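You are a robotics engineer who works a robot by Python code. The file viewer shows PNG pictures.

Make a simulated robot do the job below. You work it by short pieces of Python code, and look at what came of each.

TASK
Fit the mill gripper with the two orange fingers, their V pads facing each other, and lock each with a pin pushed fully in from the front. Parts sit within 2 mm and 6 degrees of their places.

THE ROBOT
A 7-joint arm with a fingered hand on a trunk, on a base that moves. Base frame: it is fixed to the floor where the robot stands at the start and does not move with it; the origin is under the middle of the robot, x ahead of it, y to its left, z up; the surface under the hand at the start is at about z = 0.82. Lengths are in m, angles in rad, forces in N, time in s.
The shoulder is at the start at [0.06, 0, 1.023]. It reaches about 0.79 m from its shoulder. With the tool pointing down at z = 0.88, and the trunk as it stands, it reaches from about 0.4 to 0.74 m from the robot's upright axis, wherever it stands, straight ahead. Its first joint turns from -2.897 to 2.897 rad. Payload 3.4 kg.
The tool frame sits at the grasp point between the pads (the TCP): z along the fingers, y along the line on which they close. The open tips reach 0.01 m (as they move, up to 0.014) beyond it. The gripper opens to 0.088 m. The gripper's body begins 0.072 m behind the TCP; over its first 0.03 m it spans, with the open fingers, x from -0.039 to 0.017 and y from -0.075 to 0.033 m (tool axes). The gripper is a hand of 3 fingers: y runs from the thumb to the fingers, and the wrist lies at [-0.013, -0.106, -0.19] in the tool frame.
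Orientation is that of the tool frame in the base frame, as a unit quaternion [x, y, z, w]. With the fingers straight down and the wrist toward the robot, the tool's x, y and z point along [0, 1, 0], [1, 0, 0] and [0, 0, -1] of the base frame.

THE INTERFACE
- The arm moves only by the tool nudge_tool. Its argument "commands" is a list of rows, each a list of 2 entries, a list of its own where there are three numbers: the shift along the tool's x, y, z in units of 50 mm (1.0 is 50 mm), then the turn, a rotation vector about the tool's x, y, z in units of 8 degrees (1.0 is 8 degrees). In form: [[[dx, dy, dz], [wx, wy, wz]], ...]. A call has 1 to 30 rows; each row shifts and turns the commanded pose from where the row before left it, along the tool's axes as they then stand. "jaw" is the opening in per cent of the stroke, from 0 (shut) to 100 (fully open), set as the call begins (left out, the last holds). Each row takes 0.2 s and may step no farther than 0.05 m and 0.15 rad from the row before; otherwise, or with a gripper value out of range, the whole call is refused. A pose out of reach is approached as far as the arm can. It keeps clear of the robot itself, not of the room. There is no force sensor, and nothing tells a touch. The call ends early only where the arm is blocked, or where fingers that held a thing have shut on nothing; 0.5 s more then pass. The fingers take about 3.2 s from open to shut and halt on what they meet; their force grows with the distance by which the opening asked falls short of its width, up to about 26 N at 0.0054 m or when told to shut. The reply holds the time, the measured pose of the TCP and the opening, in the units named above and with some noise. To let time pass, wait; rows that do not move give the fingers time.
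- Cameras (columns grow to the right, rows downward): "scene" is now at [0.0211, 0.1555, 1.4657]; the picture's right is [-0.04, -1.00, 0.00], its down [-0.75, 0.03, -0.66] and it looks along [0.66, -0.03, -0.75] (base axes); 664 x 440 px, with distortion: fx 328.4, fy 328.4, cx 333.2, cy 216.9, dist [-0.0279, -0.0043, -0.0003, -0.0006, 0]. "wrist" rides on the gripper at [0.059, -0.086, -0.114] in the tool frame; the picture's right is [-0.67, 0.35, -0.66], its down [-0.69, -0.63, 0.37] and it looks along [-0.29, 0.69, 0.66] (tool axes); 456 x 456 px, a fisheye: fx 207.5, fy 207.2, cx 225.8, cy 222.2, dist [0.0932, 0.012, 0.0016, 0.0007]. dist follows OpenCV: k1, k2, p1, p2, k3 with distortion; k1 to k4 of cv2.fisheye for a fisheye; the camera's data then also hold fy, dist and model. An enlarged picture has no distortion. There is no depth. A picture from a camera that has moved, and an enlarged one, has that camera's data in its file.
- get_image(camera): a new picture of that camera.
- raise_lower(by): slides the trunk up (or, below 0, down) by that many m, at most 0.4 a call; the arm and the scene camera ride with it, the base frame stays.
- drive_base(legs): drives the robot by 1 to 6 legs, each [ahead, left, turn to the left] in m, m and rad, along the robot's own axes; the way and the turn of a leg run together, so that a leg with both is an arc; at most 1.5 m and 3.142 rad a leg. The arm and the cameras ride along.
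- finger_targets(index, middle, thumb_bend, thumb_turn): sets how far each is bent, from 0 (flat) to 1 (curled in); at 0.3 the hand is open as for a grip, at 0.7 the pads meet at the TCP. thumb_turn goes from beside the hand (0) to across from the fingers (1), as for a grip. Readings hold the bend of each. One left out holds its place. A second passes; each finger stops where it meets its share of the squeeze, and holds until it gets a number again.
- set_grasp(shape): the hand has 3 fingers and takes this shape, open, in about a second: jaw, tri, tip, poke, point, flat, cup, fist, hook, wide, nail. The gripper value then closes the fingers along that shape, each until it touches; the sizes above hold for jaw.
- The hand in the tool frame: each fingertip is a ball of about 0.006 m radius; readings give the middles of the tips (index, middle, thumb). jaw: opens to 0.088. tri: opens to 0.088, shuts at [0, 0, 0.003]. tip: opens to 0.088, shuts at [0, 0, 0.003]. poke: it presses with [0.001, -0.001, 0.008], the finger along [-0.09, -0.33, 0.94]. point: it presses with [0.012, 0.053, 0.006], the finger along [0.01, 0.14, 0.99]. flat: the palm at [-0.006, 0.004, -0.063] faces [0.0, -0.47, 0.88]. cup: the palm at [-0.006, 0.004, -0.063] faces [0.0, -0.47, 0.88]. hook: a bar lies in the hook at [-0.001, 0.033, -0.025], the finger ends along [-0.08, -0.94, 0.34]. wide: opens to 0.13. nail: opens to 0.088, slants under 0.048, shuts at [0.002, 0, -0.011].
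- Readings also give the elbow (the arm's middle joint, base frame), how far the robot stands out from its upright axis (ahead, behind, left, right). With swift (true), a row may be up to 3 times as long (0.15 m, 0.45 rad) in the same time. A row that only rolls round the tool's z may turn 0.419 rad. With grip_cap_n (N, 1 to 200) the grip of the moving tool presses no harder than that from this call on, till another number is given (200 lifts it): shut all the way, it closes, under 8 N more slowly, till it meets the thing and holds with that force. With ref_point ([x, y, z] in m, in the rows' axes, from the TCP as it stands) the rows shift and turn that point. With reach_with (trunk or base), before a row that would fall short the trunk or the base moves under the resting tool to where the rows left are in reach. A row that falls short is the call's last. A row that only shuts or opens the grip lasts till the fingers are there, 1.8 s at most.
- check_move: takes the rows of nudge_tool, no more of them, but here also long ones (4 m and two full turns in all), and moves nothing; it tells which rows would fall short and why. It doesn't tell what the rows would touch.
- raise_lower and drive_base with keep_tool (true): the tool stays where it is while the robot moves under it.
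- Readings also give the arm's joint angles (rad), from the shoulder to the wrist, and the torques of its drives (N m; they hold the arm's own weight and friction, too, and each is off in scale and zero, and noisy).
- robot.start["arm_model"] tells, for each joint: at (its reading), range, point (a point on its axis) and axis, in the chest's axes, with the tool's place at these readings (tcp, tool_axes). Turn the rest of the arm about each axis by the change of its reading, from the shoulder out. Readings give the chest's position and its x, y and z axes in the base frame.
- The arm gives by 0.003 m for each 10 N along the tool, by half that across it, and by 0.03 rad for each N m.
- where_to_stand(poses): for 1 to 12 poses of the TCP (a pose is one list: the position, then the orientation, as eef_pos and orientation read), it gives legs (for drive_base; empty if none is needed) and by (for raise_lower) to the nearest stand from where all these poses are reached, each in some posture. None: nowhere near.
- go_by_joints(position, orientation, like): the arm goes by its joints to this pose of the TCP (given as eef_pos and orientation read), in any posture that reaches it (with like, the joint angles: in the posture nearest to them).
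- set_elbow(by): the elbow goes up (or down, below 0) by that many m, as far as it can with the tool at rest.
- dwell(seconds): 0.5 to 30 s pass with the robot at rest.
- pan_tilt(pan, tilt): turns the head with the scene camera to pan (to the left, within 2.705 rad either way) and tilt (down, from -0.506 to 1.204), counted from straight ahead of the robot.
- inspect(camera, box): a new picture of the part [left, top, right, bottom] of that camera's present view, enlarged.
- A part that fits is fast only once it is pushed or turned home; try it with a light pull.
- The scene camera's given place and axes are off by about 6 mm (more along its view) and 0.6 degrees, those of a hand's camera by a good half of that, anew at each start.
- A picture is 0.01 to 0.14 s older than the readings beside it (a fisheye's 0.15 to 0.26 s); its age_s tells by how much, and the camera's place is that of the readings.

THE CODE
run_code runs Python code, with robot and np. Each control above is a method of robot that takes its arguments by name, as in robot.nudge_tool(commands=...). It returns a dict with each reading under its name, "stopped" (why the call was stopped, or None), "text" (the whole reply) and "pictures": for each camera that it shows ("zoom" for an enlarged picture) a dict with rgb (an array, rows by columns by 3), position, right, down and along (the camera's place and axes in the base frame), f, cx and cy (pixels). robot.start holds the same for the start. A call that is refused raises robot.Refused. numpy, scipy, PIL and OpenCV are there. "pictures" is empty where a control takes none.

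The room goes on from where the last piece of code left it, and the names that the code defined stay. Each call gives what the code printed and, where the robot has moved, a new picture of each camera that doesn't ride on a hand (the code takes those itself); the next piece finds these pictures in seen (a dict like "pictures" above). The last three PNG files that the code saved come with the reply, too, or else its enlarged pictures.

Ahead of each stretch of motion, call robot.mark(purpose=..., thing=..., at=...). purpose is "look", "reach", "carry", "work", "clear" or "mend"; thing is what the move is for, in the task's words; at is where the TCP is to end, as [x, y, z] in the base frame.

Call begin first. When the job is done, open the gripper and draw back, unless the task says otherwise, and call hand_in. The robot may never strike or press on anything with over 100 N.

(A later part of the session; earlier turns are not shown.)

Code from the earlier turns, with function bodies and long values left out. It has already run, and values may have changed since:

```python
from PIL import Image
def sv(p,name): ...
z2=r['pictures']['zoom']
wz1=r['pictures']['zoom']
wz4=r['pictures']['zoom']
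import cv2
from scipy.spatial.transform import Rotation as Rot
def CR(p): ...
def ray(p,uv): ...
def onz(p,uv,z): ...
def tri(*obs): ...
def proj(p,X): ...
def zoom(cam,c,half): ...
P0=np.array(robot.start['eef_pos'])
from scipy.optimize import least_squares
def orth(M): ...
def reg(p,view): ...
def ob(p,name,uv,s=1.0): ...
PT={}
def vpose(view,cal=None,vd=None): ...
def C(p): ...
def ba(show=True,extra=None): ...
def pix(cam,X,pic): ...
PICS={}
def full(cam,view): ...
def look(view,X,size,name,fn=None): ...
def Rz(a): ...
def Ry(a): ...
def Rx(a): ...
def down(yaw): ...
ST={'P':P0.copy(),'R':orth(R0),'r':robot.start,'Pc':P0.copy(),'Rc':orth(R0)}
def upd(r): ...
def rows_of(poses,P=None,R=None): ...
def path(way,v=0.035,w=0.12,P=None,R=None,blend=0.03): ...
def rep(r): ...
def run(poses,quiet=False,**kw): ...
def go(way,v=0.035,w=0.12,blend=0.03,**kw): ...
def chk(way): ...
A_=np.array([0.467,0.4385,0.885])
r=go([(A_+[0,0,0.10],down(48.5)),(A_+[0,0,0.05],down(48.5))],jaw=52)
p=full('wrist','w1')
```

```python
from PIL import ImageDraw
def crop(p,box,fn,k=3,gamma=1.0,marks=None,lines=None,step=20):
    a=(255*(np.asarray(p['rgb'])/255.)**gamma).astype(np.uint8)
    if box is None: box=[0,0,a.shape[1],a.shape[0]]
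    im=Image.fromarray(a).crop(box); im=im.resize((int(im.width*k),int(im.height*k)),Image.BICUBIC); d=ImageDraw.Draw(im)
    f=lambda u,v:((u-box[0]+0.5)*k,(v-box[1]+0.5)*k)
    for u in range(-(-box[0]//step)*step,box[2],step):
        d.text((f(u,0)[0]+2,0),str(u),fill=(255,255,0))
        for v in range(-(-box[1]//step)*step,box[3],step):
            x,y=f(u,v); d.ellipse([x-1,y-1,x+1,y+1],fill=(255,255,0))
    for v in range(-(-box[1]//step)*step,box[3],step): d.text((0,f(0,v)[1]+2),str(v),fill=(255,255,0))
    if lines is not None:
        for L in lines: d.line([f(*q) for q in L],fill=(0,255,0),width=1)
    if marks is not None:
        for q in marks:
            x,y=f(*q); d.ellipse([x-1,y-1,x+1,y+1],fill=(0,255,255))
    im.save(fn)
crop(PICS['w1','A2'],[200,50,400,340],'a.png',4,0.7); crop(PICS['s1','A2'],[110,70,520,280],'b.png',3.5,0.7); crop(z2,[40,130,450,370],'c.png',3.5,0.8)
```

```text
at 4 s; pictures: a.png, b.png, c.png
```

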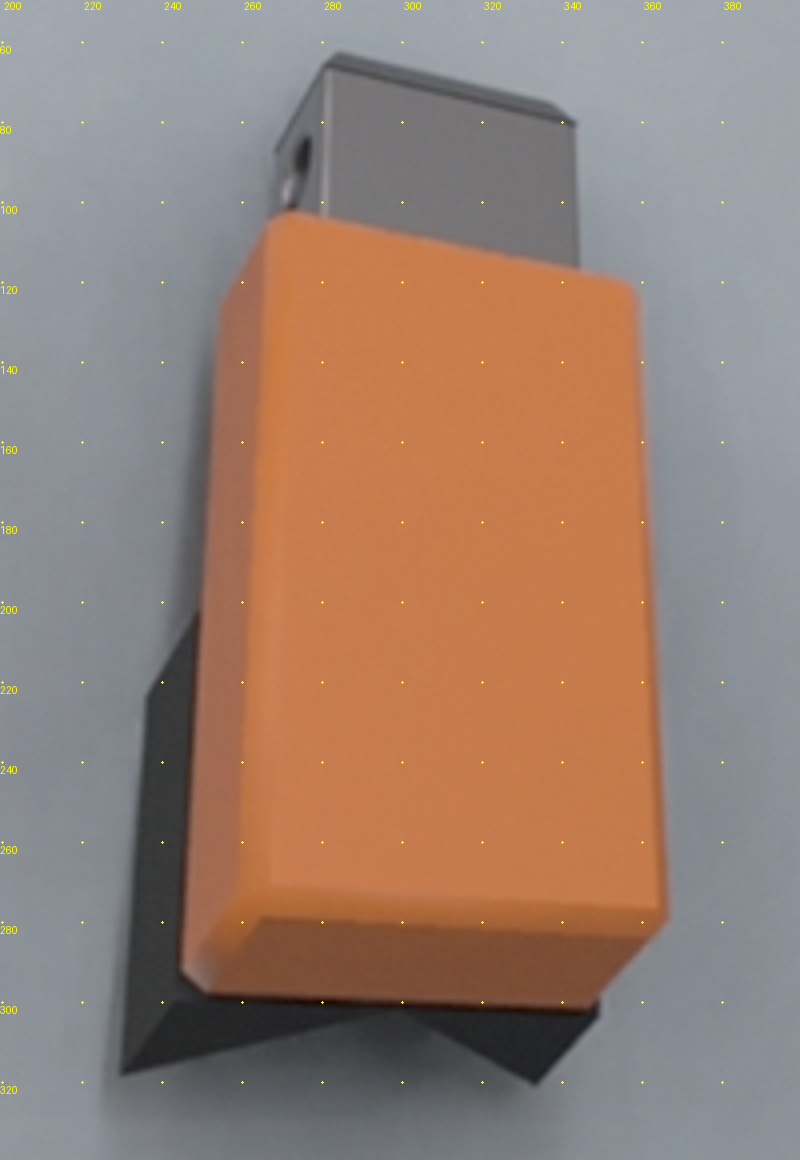

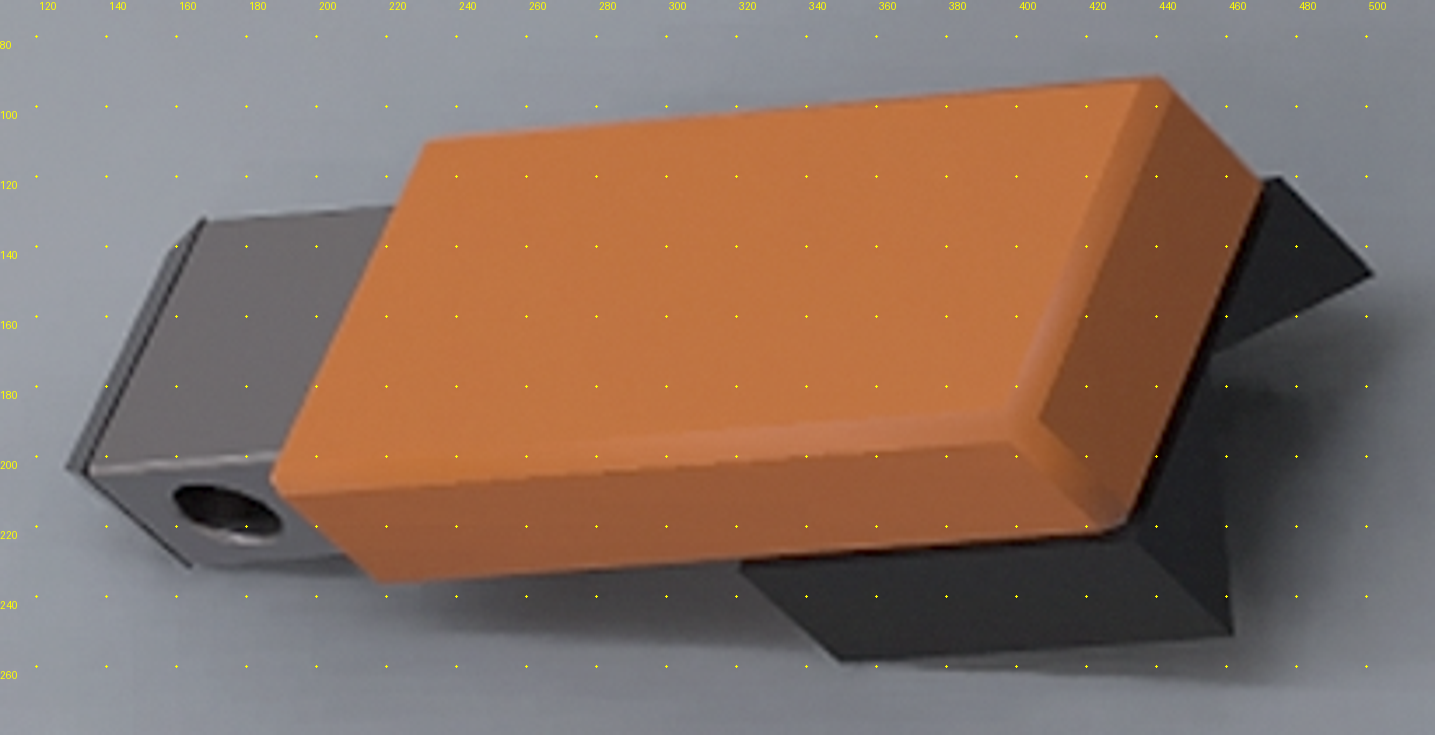

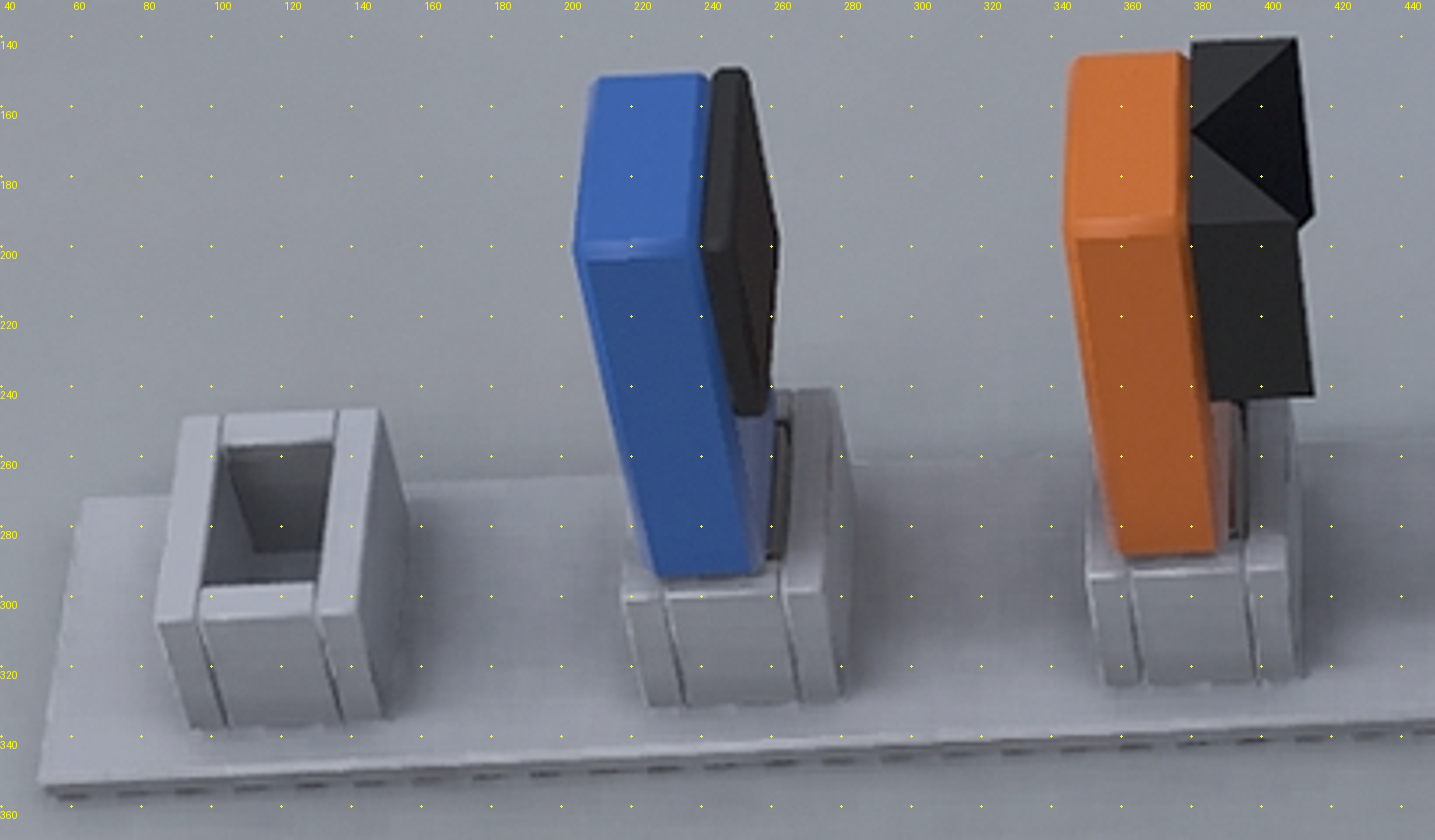

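```python
def obs_(p,box,k,d,s=0.8):
    for n,xy in d.items(): ob(p,n,(xy[0]/k+box[0]-0.5,xy[1]/k+box[1]-0.5),s)
obs_(PICS['w1','A2'],[200,50],4,{'aRtf':(535,1086),'aRtn':(120,1076),'aRbn':(147,696),'aPtf':(601,1016),'aPtn':(176,1000),'aHole':(296,172),'aTf':(576,122),'aTn':(325,66),'aTn2':(274,151)})
obs_(PICS['s1','A2'],[110,70],3.5,{'aRtf':(1376,274),'aRtn':(1235,636),'aRbn':(839,662),'aPtf':(1281,176),'aPtn':(1138,538),'aHole':(227,514),'aTf':(205,219),'aTn':(86,474),'aTn2':(193,569)})
obs_(z2,[40,130],3.5,{'slBL':(183,417),'slBR':(379,408),'slFL':(156,623),'slFR':(356,614),'slin':(254,553),'rkFL':(39,783),'rkBL':(84,498),'BVfar':(1297,37),'BPtf':(1191,41),'BRbn':(1314,396),'BRbf':(1314,215),'BVt':(1191,130),'BRtn':(1297,221),'BPbn':(1210,401)})
obs_(PICS['w1','slot'],[0.5,0.5],1,{'slBL':(265,115),'slBR':(289,226),'slFL':(173,163),'slFR':(196,287),'slin':(211,201),'rkFL':(77,82),'rkBL':(205,31)},1.2)
obs_(PICS['w1','B'],[0.5,0.5],1,{'BVfar':(371,364),'BPtf':(353,296),'BRbn':(217,388),'BPbn':(204,326)},1.2)
obs_(PICS['w0','B'],[0.5,0.5],1,{'BVfar':(314,174),'BPtf':(277,141),'BRbn':(198,291),'BRbf':(263,216),'BVt':(244,179),'BRtn':(247,250),'BPbn':(160,259)},1.0)
obs_(wz4,[0.5,0.5],1,{'slBL':(128,90),'slBR':(163,120),'slFL':(79,121),'slFR':(115,152)},1.2)
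obs_(PICS['s1','socks'],[0.5,0.5],1,{'holeL':(208.5,257.5)},1.0)
obs_(PICS['s1','pins'],[0.5,0.5],1,{'hdHole':(374.5,174),'hdFL':(301,238),'hdBL':(260,122),'hdBR':(635,106),'pin2top':(586,125),'pin1end':(155,280)},1.0)
obs_(wz1,[0.5,0.5],1,{'hdHole':(228.5,177.5),'hdFL':(187,193),'hdBL':(206,113),'hdBR':(325,211),'pin2top':(314,228.5),'pin1end':(116,145)},1.0)
TZ=0.818
def extra(pt):
    e=[(pt['rkFL'][2]-pt['rkFR'][2])/.0003,(pt['rkFL'][2]-pt['rkBL'][2])/.0003,(pt['scrFL'][2]-pt['scrBL'][2])/.0002]
    for n in('slBR','slFL','slFR'): e.append((pt[n][2]-pt['slBL'][2])/.0002)
    for n in('hdFL','hdBL','hdBR'): e.append((pt[n][2]-pt['hdHole'][2])/.0002)
    return e
ba(extra=extra)
```

```text
cal {'scene': array([-0.0038, -0.0078,  0.0007, -0.0029, -0.007 , -0.0042]), 'wrist': array([-0.0016, -0.003 ,  0.0018,  0.006 ,  0.0005, -0.0021])}
s0 [-0.0342 -0.0149  0.0383 -0.0054  0.0566 -0.5896]
s1 [ 0.0213 -0.0072 -0.0373 -0.0393 -0.1569  0.5182]
w0 [-0.0338 -0.1001 -0.0289  0.313  -0.283  -0.3565]
w1 [ 0.0181  0.0721  0.039  -0.1031  0.3045  0.2731]
AVb [0.4617 0.4353 0.8653] [('s0', 0.1), ('w0', 0.1)]
AVl [0.4437 0.436  0.8656] [('s0', 0.0), ('w0', 0.0)]
AVr [0.4647 0.4175 0.8641] [('s0', 0.1), ('w0', 0.1)]
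AVt [0.4618 0.4346 0.8958] [('s0', 0.6), ('w0', 0.7)]
Atgl [0.4541 0.4413 0.8194] [('s0', 0.1), ('w0', 0.1)]
Atgr [0.4693 0.4285 0.8179] [('s0', 0.6), ('w0', 0.8)]
BPbn [0.5455 0.2245 0.8722] [('s0', 1.1), ('w1', 0.3), ('w0', 0.5)]
BPtf [0.5733 0.2252 0.902 ] [('s0', 0.2), ('w1', 0.1), ('w0', 0.3)]
BRbf [0.5734 0.2135 0.8721] [('s0', 0.2), ('w0', 0.1)]
BRbn [0.5459 0.2127 0.872 ] [('s0', 0.8), ('w1', 0.8), ('w0', 0.4)]
BRtn [0.5464 0.2127 0.9008] [('s0', 0.2), ('w0', 0.1)]
BVfar [0.5728 0.2133 0.9026] [('s0', 0.4), ('w1', 0.4), ('w0', 0.5)]
BVt [0.5585 0.2246 0.9032] [('s0', 0.3), ('w0', 0.2)]
LtBL [0.6129 0.0662 0.9287] [('s0', 0.1), ('w0', 0.1)]
LtBR [0.6161 0.042  0.9259] [('s0', 0.2), ('w0', 0.2)]
aHole [0.4304 0.5212 0.8276] [('w1', 0.6), ('s1', 0.4)]
aPtf [0.4468 0.4519 0.8393] [('w1', 0.0), ('s1', 0.0)]
aPtn [0.4193 0.4548 0.839 ] [('w1', 0.2), ('s1', 0.1)]
aRbn [0.422  0.4809 0.8205] [('w1', 1.0), ('s1', 0.8)]
aRtf [0.4464 0.449  0.8276] [('w1', 0.3), ('s1', 0.2)]
aRtn [0.419  0.4522 0.827 ] [('w1', 0.1), ('s1', 0.1)]
aTf [0.4507 0.5268 0.8322] [('w1', 0.2), ('s1', 0.1)]
aTn [0.4315 0.5291 0.8315] [('w1', 0.4), ('s1', 0.3)]
aTn2 [0.4311 0.5266 0.8198] [('w1', 0.5), ('s1', 0.4)]
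hdBL [ 0.5885 -0.1345  0.853 ] [('s1', 0.4), ('w0', 0.9)]
hdBR [ 0.5909 -0.2343  0.853 ] [('s1', 0.7), ('w0', 1.2)]
hdFL [ 0.5486 -0.135   0.853 ] [('s1', 0.3), ('w0', 0.5)]
hdHole [ 0.5694 -0.1595  0.853 ] [('s1', 0.3), ('w0', 0.6)]
holeL [0.5763 0.0531 0.917 ] [('s0', 0.5), ('w0', 0.5), ('s1', 0.5)]
idx0 [0.4799 0.1809 1.1288] [('w0', 0.2)]
mid0 [0.4807 0.166  1.1276] [('w0', 0.5), ('s0', 0.4)]
pin1end [ 0.5559 -0.1047  0.8292] [('s1', 0.1), ('w0', 0.2)]
pin2top [ 0.5702 -0.2096  0.8687] [('s1', 0.3), ('w0', 0.6)]
rkBL [0.5784 0.3669 0.8211] [('w0', 0.9), ('s0', 0.9), ('w1', 0.4)]
rkFL [0.5345 0.3663 0.8211] [('w0', 1.0), ('s0', 0.6), ('w1', 1.0)]
rkFR [0.5404 0.1465 0.821 ] [('s0', 0.5), ('w0', 0.6)]
scrBL [0.6261 0.0763 0.8282] [('s0', 0.5), ('w0', 0.4)]
scrFL [0.5598 0.0749 0.8282] [('s0', 0.4), ('w0', 0.4)]
slBL [0.5715 0.3498 0.844 ] [('s0', 0.3), ('w1', 0.2), ('w0', 0.8)]
slBR [0.5721 0.3266 0.844 ] [('s0', 0.4), ('w1', 0.4), ('w0', 0.1)]
slFL [0.54   0.3492 0.8439] [('s0', 0.8), ('w1', 0.5), ('w0', 0.3)]
slFR [0.5404 0.326  0.844 ] [('s0', 0.7), ('w1', 0.6), ('w0', 2.1)]
slin [0.5499 0.3388 0.8435] [('s0', 1.2), ('w1', 0.9)]
thb0 [0.3805 0.1756 1.1298] [('w0', 1.3), ('s0', 0.4)]
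at 4 s; pictures: none, as the robot has not moved
```

```python
from scipy.spatial import ConvexHull
from scipy.ndimage import map_coordinates, gaussian_filter
import itertools
def boxv(x0,x1,y0,y1,z0,z1,c=0):
    V=[]
    for sx,sy,sz in itertools.product((0,1),repeat=3):
        p=np.array([(x0,x1)[sx],(y0,y1)[sy],(z0,z1)[sz]],float); s=np.array([sx,sy,sz])*2-1
        if c==0: V.append(p)
        else:
            for k in range(3):
                m=np.ones(3);m[k]=0;V.append(p-s*m*c)
    return np.array(V)
def topo(V):
    h=ConvexHull(V); E={}
    for s,eq in zip(h.simplices,h.equations):
        for a,b in((0,1),(1,2),(0,2)): E.setdefault(tuple(sorted((s[a],s[b]))),[]).append(eq)
    return [(k,e) for k,e in E.items() if e[0][:3]@e[1][:3]<0.9999],h.equations
def circ(c,u,v,r,n=24): return np.array([np.array(c)+r*(np.cos(t)*np.array(u)+np.sin(t)*np.array(v)) for t in np.linspace(0,2*np.pi,n,endpoint=False)])
# parts: (kind, vertices mm[, normal]); kinds: 'all','sil','loop'
FP=dict(W=14,yb=-8,yf=4,H=60,c=1.4,pw=14,pd=12,p0=30,p1=60,tw=10,tt=6,tl=18,hz=-10,hr=3.6,z0=0.0)
def finger(q):
    P=[('sil',boxv(-q['W'],q['W'],q['yb'],q['yf'],q['z0'],q['H'],q['c']))]
    for s in(-1,1):
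        P.append(('all',np.array([[x,y,z] for z in(q['p0'],q['p1']) for x,y in((0,q['yf']),(s*q['pw'],q['yf']),(s*q['pw'],q['yf']+q['pd']))])))
    P.append(('all',boxv(-q['tw'],q['tw'],-q['tt'],q['tt'],-q['tl'],q['z0'])))
    P.append(('sil',np.array([[sx*(q['tw']-d),sy*(q['tt']-d),-q['tl']-e] for d,e in((0,0),(2,2)) for sx in(-1,1) for sy in(-1,1)])))
    for s in(-1,1): P.append(('loop',circ([s*(q['tw']+.05),0,q['hz']],[0,1,0],[0,0,1],q['hr']),np.array([s,0,0])))
    return P
def samples(parts,cp,t,R,spacing=4.0):
    o=R.T@(cp['position']-t)*1000; tp=[topo(p[1]) if p[0]!='loop' else None for p in parts]; S=[]
    for i,p in enumerate(parts):
        V=p[1]
        if p[0]=='occ': continue
        if p[0]=='loop': ed=[(j,(j+1)%len(V)) for j in range(len(V))] if (o-V[0])@p[2]>0.15*np.linalg.norm(o-V[0]) else []
        else:
            ed=[]
            for (a,b),e in tp[i][0]:
                nf=sum(x[:3]@o+x[3]>0 for x in e)
                if nf==1 or (nf==2 and p[0]=='all'): ed.append((a,b))
        uv=proj(cp,V/1000@R.T+t)
        for a,b in ed:
            L=np.linalg.norm(uv[a]-uv[b]); n=int(max(1,min(60,L/spacing)))
            if L<0.7: continue
            for f in (np.arange(n)+.5)/n: S.append((i,a,b,f))
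    if not S: return []
    X=np.array([parts[i][1][a]*(1-f)+parts[i][1][b]*f for i,a,b,f in S]); ok=np.ones(len(S),bool); D=o-X; D/=np.linalg.norm(D,axis=1)[:,None]; idx=np.array([s[0] for s in S])
    for j,x in enumerate(tp):
        if x is None: continue
        eq=x[1]; num=-(X@eq[:,:3].T+eq[:,3]+0.02); den=D@eq[:,:3].T
        with np.errstate(divide='ignore',invalid='ignore'): tt=num/den
        lo=np.where(den<0,tt,-1e9).max(1); hi=np.where(den>0,tt,1e9).min(1)
        ok&=~((hi>np.maximum(lo,0)+0.05)&(idx!=j))
    uv=proj(cp,X/1000@R.T+t); H,W=cp['rgb'].shape[:2]; ok&=(uv[:,0]>3)&(uv[:,0]<W-4)&(uv[:,1]>3)&(uv[:,1]<H-4)
    if cp.get('mask') is not None: ok&=~cp['mask'][np.clip(uv[:,1].astype(int),0,H-1),np.clip(uv[:,0].astype(int),0,W-1)]
    return [s for s,k in zip(S,ok) if k]
def spts(parts,S,df=0):
    off=np.cumsum([0]+[len(p[1]) for p in parts]); V=np.vstack([p[1] for p in parts]); S=np.array(S); i=S[:,0].astype(int); f=S[:,3:4]+df
    return (V[off[i]+S[:,1].astype(int)]*(1-f)+V[off[i]+S[:,2].astype(int)]*f)/1000
def setmask(p,*polys):
    m=np.zeros(p['rgb'].shape[:2],np.uint8)
    for q in polys: cv2.fillPoly(m,[np.array(q,np.int32)],1)
    p['mask']=m>0
def match(parts,cp,t,R,rad,thr=2.0):
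    S=samples(parts,cp,t,R)
    if not S: return None
    uv=proj(cp,spts(parts,S)@R.T+t); d=proj(cp,spts(parts,S,0.01)@R.T+t)-uv; d/=np.linalg.norm(d,axis=1)[:,None]; n=np.c_[-d[:,1],d[:,0]]
    im=gaussian_filter(255*(cp['rgb']/255.)**0.85,(0.7,0.7,0)); ks=np.arange(-rad-1,rad+1.01,0.25); prof=0
    for a in(-1.5,0,1.5):
        Q=uv[:,None]+ks[None,:,None]*n[:,None]+a*d[:,None]
        prof=prof+np.stack([map_coordinates(im[...,c],[Q[...,1],Q[...,0]],order=1,mode='nearest') for c in range(3)],-1)/3
    g=np.linalg.norm(prof[:,4:]-prof[:,:-4],axis=2); kk=ks[2:-2]
    pk=np.zeros_like(g,bool); pk[:,1:-1]=(g[:,1:-1]>=g[:,2:])&(g[:,1:-1]>=g[:,:-2])
    sc=g*pk*np.exp(-0.5*(kk/(rad*0.9))**2); j=sc.argmax(1); gm=(g*pk)[np.arange(len(j)),j]; ok=gm>thr
    if not ok.any(): return None
    return [s for s,k in zip(S,ok) if k],(uv+kk[j][:,None]*n)[ok],n[ok],np.clip(gm[ok]/10,0.3,1)
def fit(model,q,pics,t,R,free=(),dof=(1,1,1,1,1,1),rads=(8,5,3,2,2),prior=None,show=True):
    q=dict(q); t=np.array(t,float); cps=[C(p) for p in pics]; dof=np.array(dof,bool); t0,R0_=t.copy(),R.copy(); q0=dict(q)
    for rad in rads:
        M=[match(model(q),cp,t,R,rad) for cp in cps]
        def un(x):
            d=np.zeros(6); d[dof]=x[:dof.sum()]; qq=dict(q)
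            for k,v in zip(free,x[dof.sum():]): qq[k]=q[k]+v
            return qq,t+d[:3]/1000,R@Rot.from_rotvec(np.radians(d[3:])).as_matrix()
        def res(x,split=False):
            qq,tt,RR=un(x); parts=model(qq); out=[]
            for cp,m in zip(cps,M):
                if m: out.append(((proj(cp,spts(parts,m[0])@RR.T+tt)-m[1])*m[2]).sum(1)*m[3])
            if split: return out
            out.append((tt-t0)*1000*0.02); out.append(np.degrees(Rot.from_matrix(R0_.T@RR).as_rotvec())*0.02); out.append(np.array([(qq[k]-q0[k])*0.3 for k in free]))
            if prior: out.append(np.repeat(np.array(prior(qq,tt,RR))/20,100))
            return np.concatenate(out)
        s=least_squares(res,np.zeros(dof.sum()+len(free)),loss='cauchy',f_scale=max(0.5,rad/4),diff_step=None); rr=res(s.x,True); q,t,R=un(s.x)
    if show: print('t',t*1000,'eul',Rot.from_matrix(R).as_euler('ZYX',degrees=True),{k:round(q[k],2) for k in free},[(len(x),round(float(np.median(abs(x))),2)) for x in rr])
    return q,t,R
def over(model,q,p,t,R,fn,k=3,gamma=0.7,pad=30,box=None):
    cp=C(p); parts=model(q); uv=proj(cp,spts(parts,samples(parts,cp,t,R))@R.T+t); H,W=p['rgb'].shape[:2]
    if box is None: box=[int(max(0,uv[:,0].min()-pad)),int(max(0,uv[:,1].min()-pad)),int(min(W,uv[:,0].max()+pad)),int(min(H,uv[:,1].max()+pad))]
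    k=min(k,1100/(box[2]-box[0]),900/(box[3]-box[1])); crop(p,box,fn,k,gamma,marks=uv,step=50)
def kabsch(Ms,Ws):
    Ms=np.array(Ms)/1000; Ws=np.array(Ws); R=Rot.align_vectors(Ws-Ws.mean(0),Ms-Ms.mean(0))[0].as_matrix(); return Ws.mean(0)-R@Ms.mean(0),R
# finger frame: Y = pad normal, Z up;  pad facing -y  => X = -x base (near side is +X)
tA,RA=kabsch([[10,0,-10],[-14,4,60],[14,4,60],[14,16,30],[-14,16,60],[14,16,60],[-10,-6,-18],[10,-6,-18]],[PT[n] for n in('aHole','aPtf','aPtn','aRbn','aRtf','aRtn','aTf','aTn')])
fr=('W','yb','yf','H','pw','pd','p0','p1','tw','tt','tl','hz','hr')
qA,tA,RA=fit(finger,FP,[PICS['w1','A2'],PICS['s1','A2']],tA,RA,free=fr)
over(finger,qA,PICS['w1','A2'],tA,RA,'a.png'); over(finger,qA,PICS['s1','A2'],tA,RA,'b.png')
tB,RB=kabsch([[14,4,30],[-14,4,60],[-14,16,30],[14,16,30],[14,16,60],[-14,16,60]],[PT[n] for n in('BPbn','BPtf','BRbf','BRbn','BRtn','BVfar')])
def fingerin(q): return finger(q)[:3]
qB,tB,RB=fit(fingerin,qA,[PICS['w1','B'],PICS['w0','B'],PICS['s0','B']],tB,RB,free=('W','yb','H','pw','pd','p0','p1'))
over(fingerin,qB,PICS['w1','B'],tB,RB,'c.png')
```

```text
t [439.0267 510.2958 830.3637] eul [173.6891   0.1217 -75.7779] {'W': np.float64(13.83), 'yb': np.float64(-8.85), 'yf': np.float64(5.26), 'H': np.float64(57.96), 'pw': np.float64(13.07), 'pd': np.float64(13.49), 'p0': np.float64(26.52), 'p1': np.float64(56.69), 'tw': np.float64(9.54), 'tt': np.float64(6.37), 'tl': np.float64(18.06), 'hz': np.float64(-10.08), 'hr': np.float64(3.3)} [(286, 0.29), (430, 0.24)]
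t [558.7449 230.1895 843.2244] eul [-178.6131    0.2347    0.1439] {'W': np.float64(14.05), 'yb': np.float64(-8.47), 'H': np.float64(59.26), 'pw': np.float64(12.87), 'pd': np.float64(12.21), 'p0': np.float64(27.94), 'p1': np.float64(58.23)} [(283, 0.23), (219, 0.53), (227, 0.37)]
at 4 s; pictures: a.png, b.png, c.png
```

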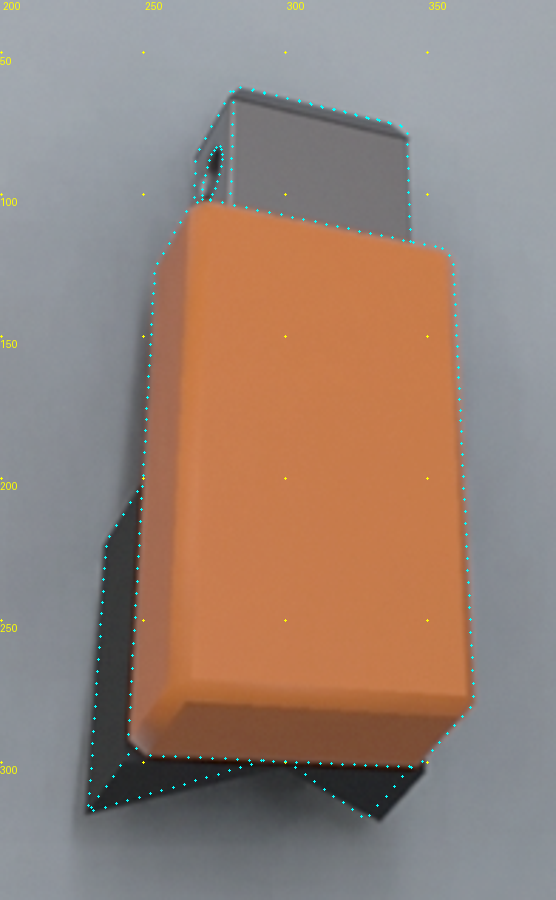

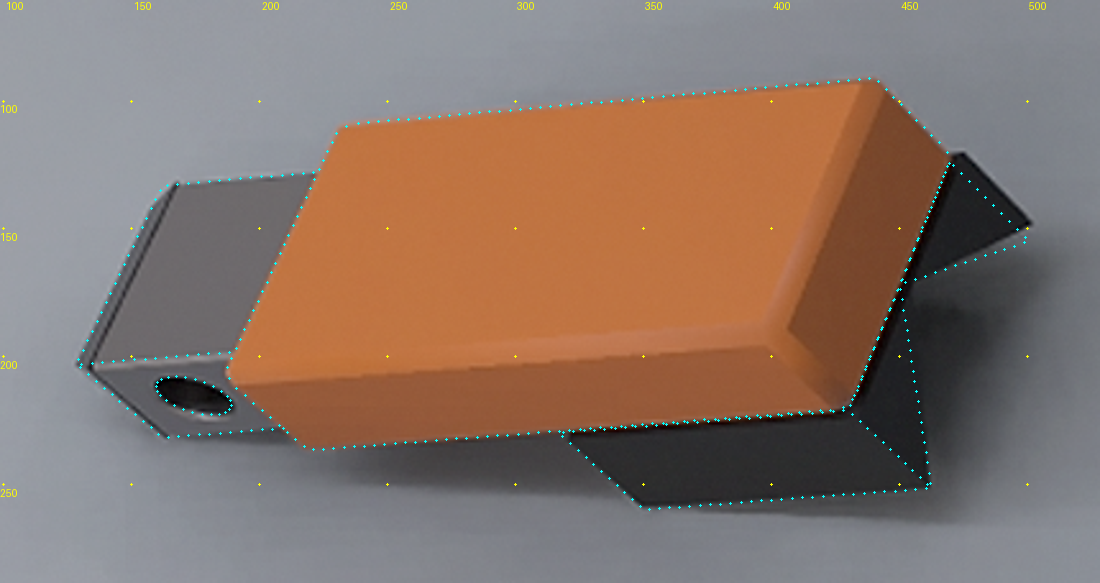

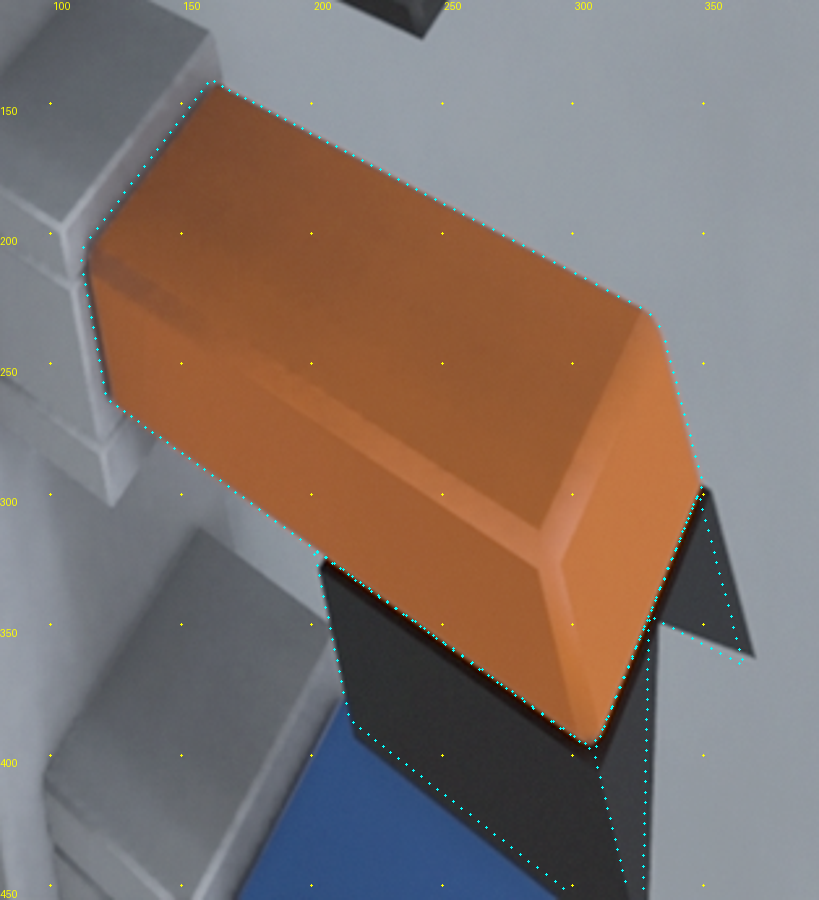

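```python
_samples=samples
def samples(parts,cp,t,R,spacing=4.0):
    S=_samples(parts,cp,t,R,spacing); out=[]
    for s in S:
        V=parts[s[0]][1]
        if len(V)==6 and abs(V[s[1],1]-V[0,1])<1e-6 and abs(V[s[2],1]-V[0,1])<1e-6: continue
        out.append(s)
    return out
q=dict(qA); q.update(W=14,pw=14,pd=12,p0=28,p1=58,H=58,yb=-8.8,yf=5.2)
qA,tA,RA=fit(finger,q,[PICS['w1','A2'],PICS['s1','A2']],tA,RA,free=fr+('c',),rads=(4,3,2,2))
over(finger,qA,PICS['s1','A2'],tA,RA,'a.png')
qB,tB,RB=fit(fingerin,qA,[PICS['w1','B'],PICS['w0','B'],PICS['s0','B']],tB+[0,0,0.001],RB,rads=(4,3,2,2))
over(fingerin,qB,PICS['w1','B'],tB,RB,'b.png')
# mill frame: origin midway between the sockets at their top; x back, y left
MP=dict(s=34.5,ix=10.5,iy=6.5,ox=18,oy=12.5,bx=22,h=23,hz=-10,hr=3.4,c=1.0)
def mill(q):
    P=[]
    for s in(1,-1):
        y=s*q['s']
        P.append(('sil',boxv(-q['ox'],q['bx'],y+q['iy'],y+q['oy'],-q['h'],0,q['c'])))
        P.append(('sil',boxv(-q['ox'],q['bx'],y-q['oy'],y-q['iy'],-q['h'],0,q['c'])))
        P.append(('all',boxv(-q['ox'],-q['ix'],y-q['iy'],y+q['iy'],-q['h'],0)))
        P.append(('all',boxv(q['ix'],q['ox'],y-q['iy'],y+q['iy'],-q['h'],0)))
        P.append(('occ',boxv(q['ox'],q['bx'],y-q['iy']-1,y+q['iy']+1,-q['h'],0)))
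        P.append(('loop',circ([-q['ox']-.05,y,q['hz']],[0,1,0],[0,0,1],q['hr']),np.array([-1,0,0])))
        P.append(('loop',circ([q['ix']-.05,y,q['hz']],[0,1,0],[0,0,1],q['hr']),np.array([-1,0,0])))
    return P
cs=C(PICS['s1','socks'])
print(onz(cs,(506.5,244),0.917),[onz(cs,u,0.927) for u in[(185,229),(237,226),(183,211),(234,208),(171,150),(221,148),(169,130),(219,128),(143,121),(240,117)]])
qM,tM,RM=fit(mill,MP,[PICS['s1','socks'],PICS['w0','sockL']],[0.5943,0.0185,0.927],np.eye(3),free=('s','ix','iy','ox','oy','bx','h','hz','hr'),dof=(1,1,1,0,0,1),rads=(6,4,3,2,2))
over(mill,qM,PICS['s1','socks'],tM,RM,'c.png')
```

```text
t [439.1088 510.3763 830.2185] eul [173.8343   0.3594 -75.9842] {'W': np.float64(13.85), 'yb': np.float64(-8.88), 'yf': np.float64(5.23), 'H': np.float64(57.89), 'pw': np.float64(13.91), 'pd': np.float64(12.11), 'p0': np.float64(27.66), 'p1': np.float64(57.77), 'tw': np.float64(9.53), 'tt': np.float64(6.39), 'tl': np.float64(18.0), 'hz': np.float64(-10.09), 'hr': np.float64(3.3), 'c': np.float64(1.42)} [(293, 0.26), (381, 0.24)]
t [558.699  229.9639 844.4161] eul [-178.4789   -0.0651    0.0462] {} [(278, 0.24), (205, 0.78), (214, 0.26)]
[ 0.578 -0.019  0.917] [array([0.576 , 0.0597, 0.927 ]), array([0.5765, 0.0472, 0.927 ]), array([0.5821, 0.0595, 0.927 ]), array([0.5827, 0.0472, 0.927 ]), array([0.6033, 0.0602, 0.927 ]), array([0.6036, 0.048 , 0.927 ]), array([0.6104, 0.06  , 0.927 ]), array([0.6107, 0.0477, 0.927 ]), array([0.6139, 0.066 , 0.927 ]), array([0.6144, 0.0421, 0.927 ])]
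t [594.3494  19.0502 926.3764] eul [1.2491 0.     0.    ] {'s': np.float64(34.42), 'ix': np.float64(10.43), 'iy': np.float64(6.1), 'ox': np.float64(16.98), 'oy': np.float64(12.17), 'bx': np.float64(22.42), 'h': np.float64(22.69), 'hz': np.float64(-9.4), 'hr': np.float64(3.39)} [(424, 0.29), (328, 0.4)]
at 4 s; pictures: a.png, b.png, c.png
```

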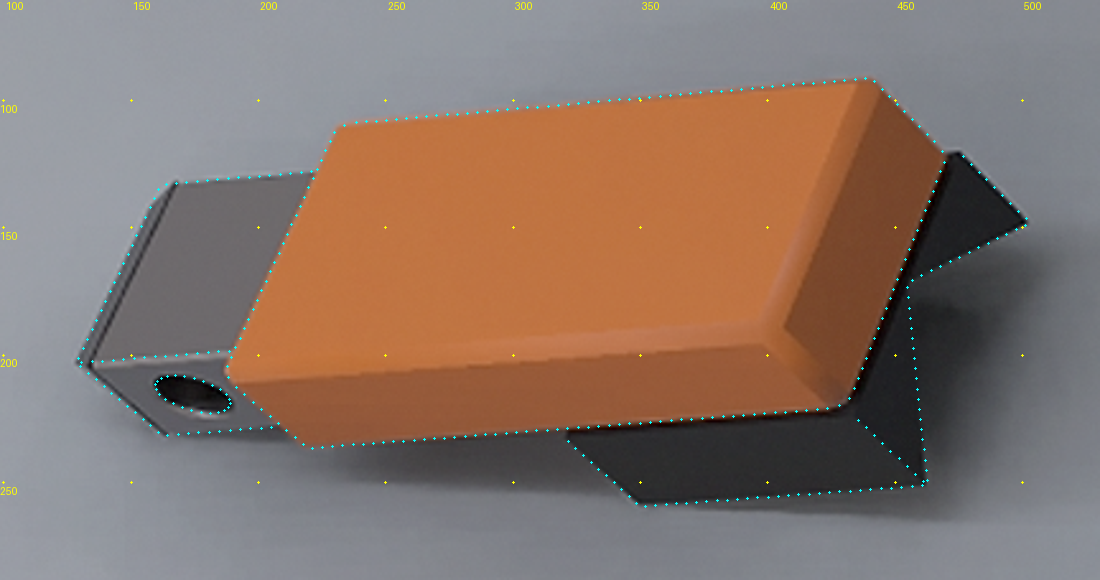

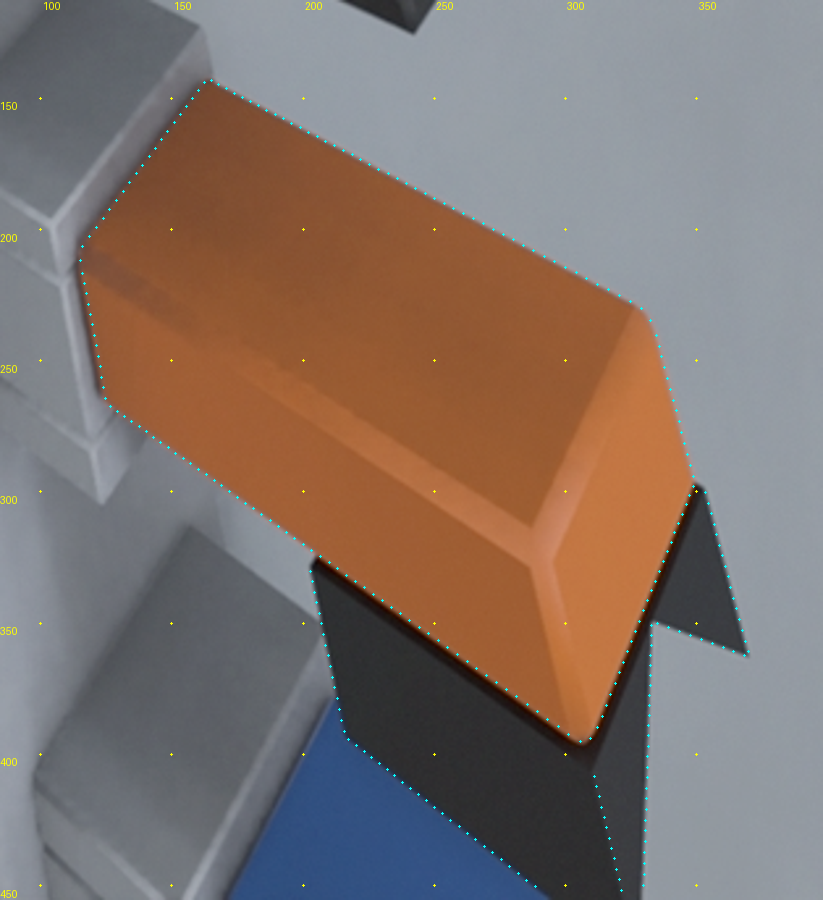

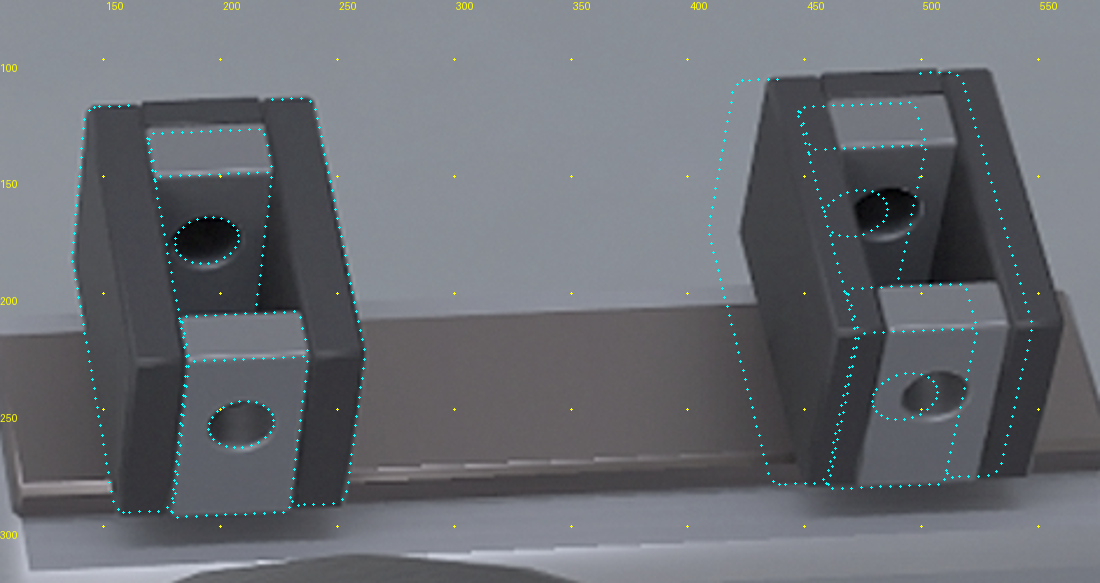

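```python
q=dict(qM); q['s']=36
qM,tM,RM=fit(mill,q,[PICS['s1','socks'],PICS['w0','sockL']],tM-[0,0.0016,0],RM,free=('s','ix','iy','ox','oy','bx','h','hz','hr'),dof=(1,1,1,0,0,1),rads=(4,3,2,2))
q=dict(qA); q.update(tw=10,tt=6,W=14,pw=14)
qA,tA,RA=fit(finger,q,[PICS['w1','A2'],PICS['s1','A2']],tA,RA,free=('yb','yf','H','pd','p0','p1','tl','hz','hr'),rads=(4,3,2,2))
al=np.radians(55)
GR=np.array([[0,-np.sin(al),-np.cos(al)],[-1,0,0],[0,np.cos(al),-np.sin(al)]]).T   # tool axes in finger frame
Gp=np.array([0,0.0005,0.040])-0.003*GR[:,2]
gP,gR=tA+RA@Gp,RA@GR; print(gP,gR)
print('tips',np.array(ST['r']['fingertips'])@gR.T+gP)
sL=tM+RM@[0,qM['s']/1000,0]; RL=RM@Rz(180)
pP,pR=sL+RL@Gp,RL@GR; print(pP)
chk([(gP+[0,0,.04],gR),(gP,gR),(gP+[0,0,.12],gR),(pP+[0,0,.06],pR),(pP,pR)])
```

```text
t [594.4023  17.3936 926.4107] eul [1.2548 0.     0.    ] {'s': np.float64(36.06), 'ix': np.float64(10.47), 'iy': np.float64(6.12), 'ox': np.float64(17.01), 'oy': np.float64(12.13), 'bx': np.float64(22.43), 'h': np.float64(23.2), 'hz': np.float64(-9.4), 'hr': np.float64(3.36)} [(643, 0.29), (329, 0.32)]
t [439.3933 510.6953 830.1793] eul [173.6574   0.311  -75.9931] {'yb': np.float64(-8.42), 'yf': np.float64(5.35), 'H': np.float64(58.16), 'pd': np.float64(12.11), 'p0': np.float64(27.99), 'p1': np.float64(58.07), 'tl': np.float64(17.98), 'hz': np.float64(-9.45), 'hr': np.float64(3.36)} [(293, 0.44), (380, 0.26)]
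[0.4348 0.4701 0.8416] [[ 0.0798  0.9939  0.0765]
 [ 0.7506 -0.1105  0.6515]
 [ 0.656   0.0054 -0.7548]]
tips [[0.4627 0.4734 0.8433]
 [0.4627 0.462  0.833 ]
 [0.4064 0.4746 0.84  ]]
[0.5936 0.0547 0.9689]
every row is in reach
fingertips at the last pose, as now bent (base frame): [[0.622, 0.057, 0.965], [0.624, 0.046, 0.973], [0.565, 0.052, 0.968]]
at 4 s; pictures: scene
```

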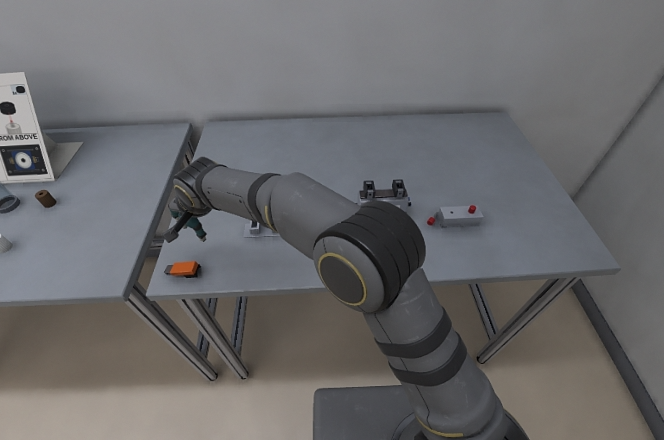

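```python
robot.mark(purpose='reach',thing='loose orange finger',at=gP.tolist())
ps=path([(gP+[-0.002,-0.018,0.04],gR)],w=0.13)
ps+=path([(gP,gR)],v=0.015,P=ps[-1][0],R=gR)
r=run(ps)
TOOL={}
def shot(n):
    w,s='w%d'%n,'s%d'%n
    full('wrist',w); full('scene',s); TOOL[n]=(ST['P'].copy(),ST['R'].copy(),ST['Pc'].copy(),ST['Rc'].copy()); return w,s
w,s=shot(2)
cA=tA+RA@[0,0,0.022]
look(w,cA,0.11,'A','a.png'); look(s,cA,0.11,'A','b.png')
Image.fromarray(PICS[w,'full']['rgb']).resize((912,912),Image.LANCZOS).save('c.png')
```

```text
stopped None
  clock 7.5
  eef_pos [0.4359, 0.4694, 0.8431]
  gripper_width 0.0449
  bend [0.5, 0.49, 0.5, 1.0]
  fingertips [[0.0058, 0.0274, 0.0031], [-0.0095, 0.0286, 0.0034], [0.0001, -0.0288, 0.002]]
  joint angles [-1.374, 0.829, -0.552, 1.689, 0.295, -0.143, 1.208]
  joint torques [-0.43, -15.18, -3.89, -2.98, 0.11, -0.43, 0.01]
  elbow [0.121, 0.2046, 1.1783]
  chest position [-0.0011, 0.0014, 1.022]
  err mm [ 1.0868 -0.6529  1.4601] deg [-0.1074 -0.1173 -0.1384]
at 7 s; pictures: scene, a.png, b.png, c.png
```

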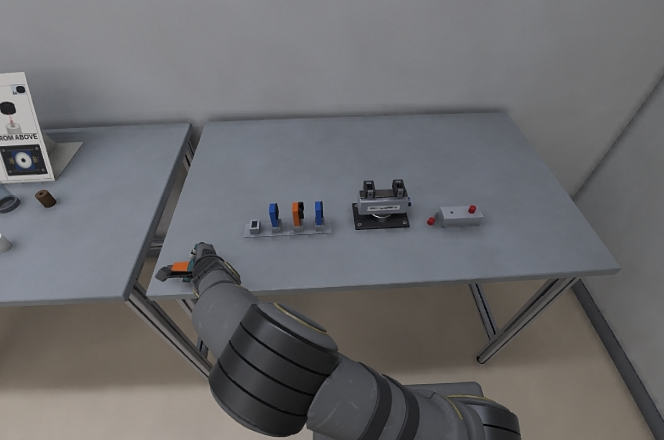

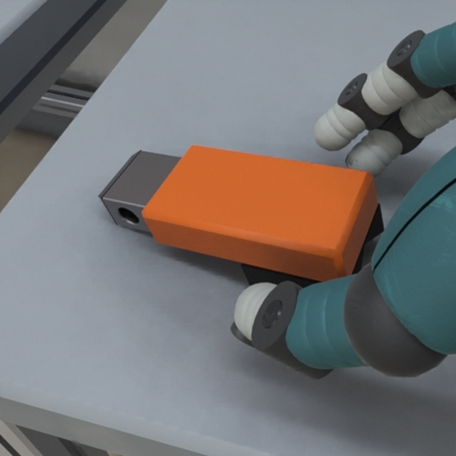

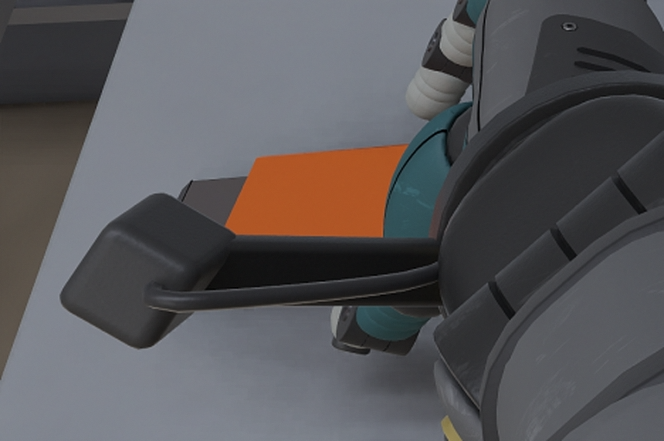

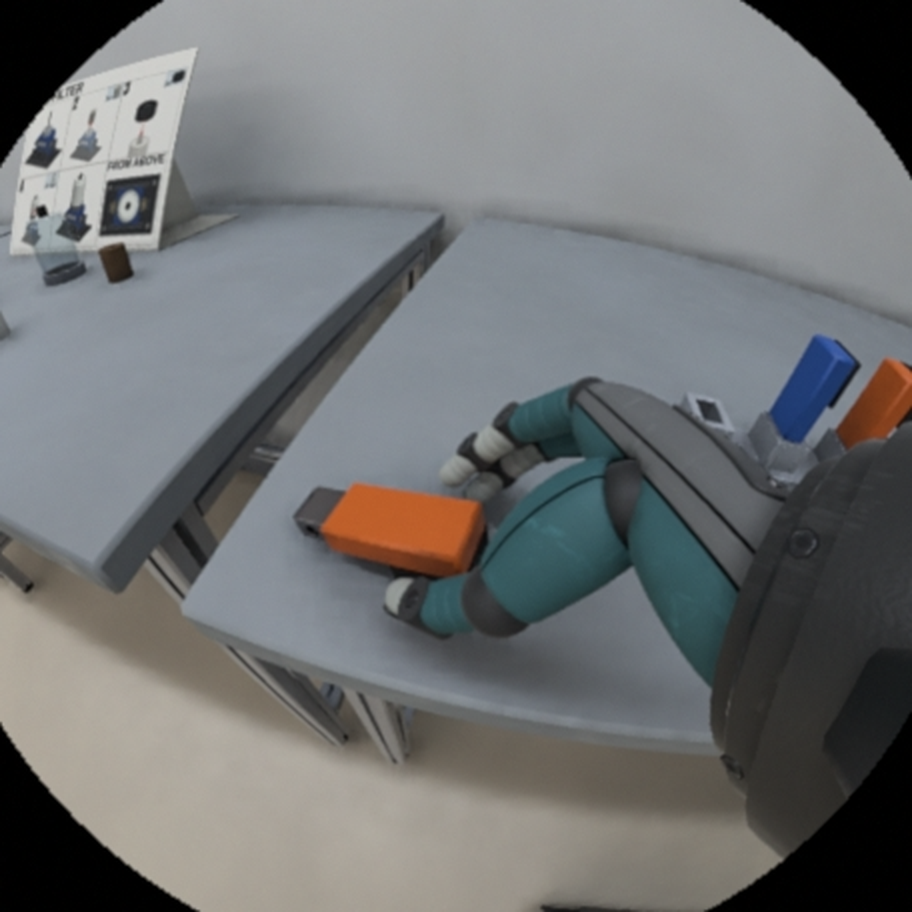

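```python
look('s2',[0.595,0.018,0.91],0.12,'socks'); look('s2',[0.565,-0.165,0.84],0.12,'pins'); look('s2',[0.56,0.23,0.865],0.12,'B'); look('s2',[0.59,0.018,0.875],0.16,'mill','c.png')
look('w2',[0.56,0.23,0.875],0.12,'B'); look('w2',[0.56,0.335,0.835],0.09,'slot','b.png')
setmask(PICS['w2','A'],[(456,135),(400,195),(372,258),(350,272),(300,280),(270,275),(230,290),(225,340),(456,400)])
setmask(PICS['s2','A'],[(50,190),(180,188),(235,232),(380,232),(385,180),(420,110),(664,0),(664,440),(50,440)])
_,t_,R_=fit(finger,qA,[PICS['w2','A']],tA,RA,rads=(10,6,4,2,2))
over(finger,qA,PICS['w2','A'],tA,RA,'a.png')
```

```text
t [440.2853 512.4266 828.731 ] eul [173.8448   0.4426 -76.1131] {} [(258, 0.24)]
at 7 s; pictures: c.png, b.png, a.png
```

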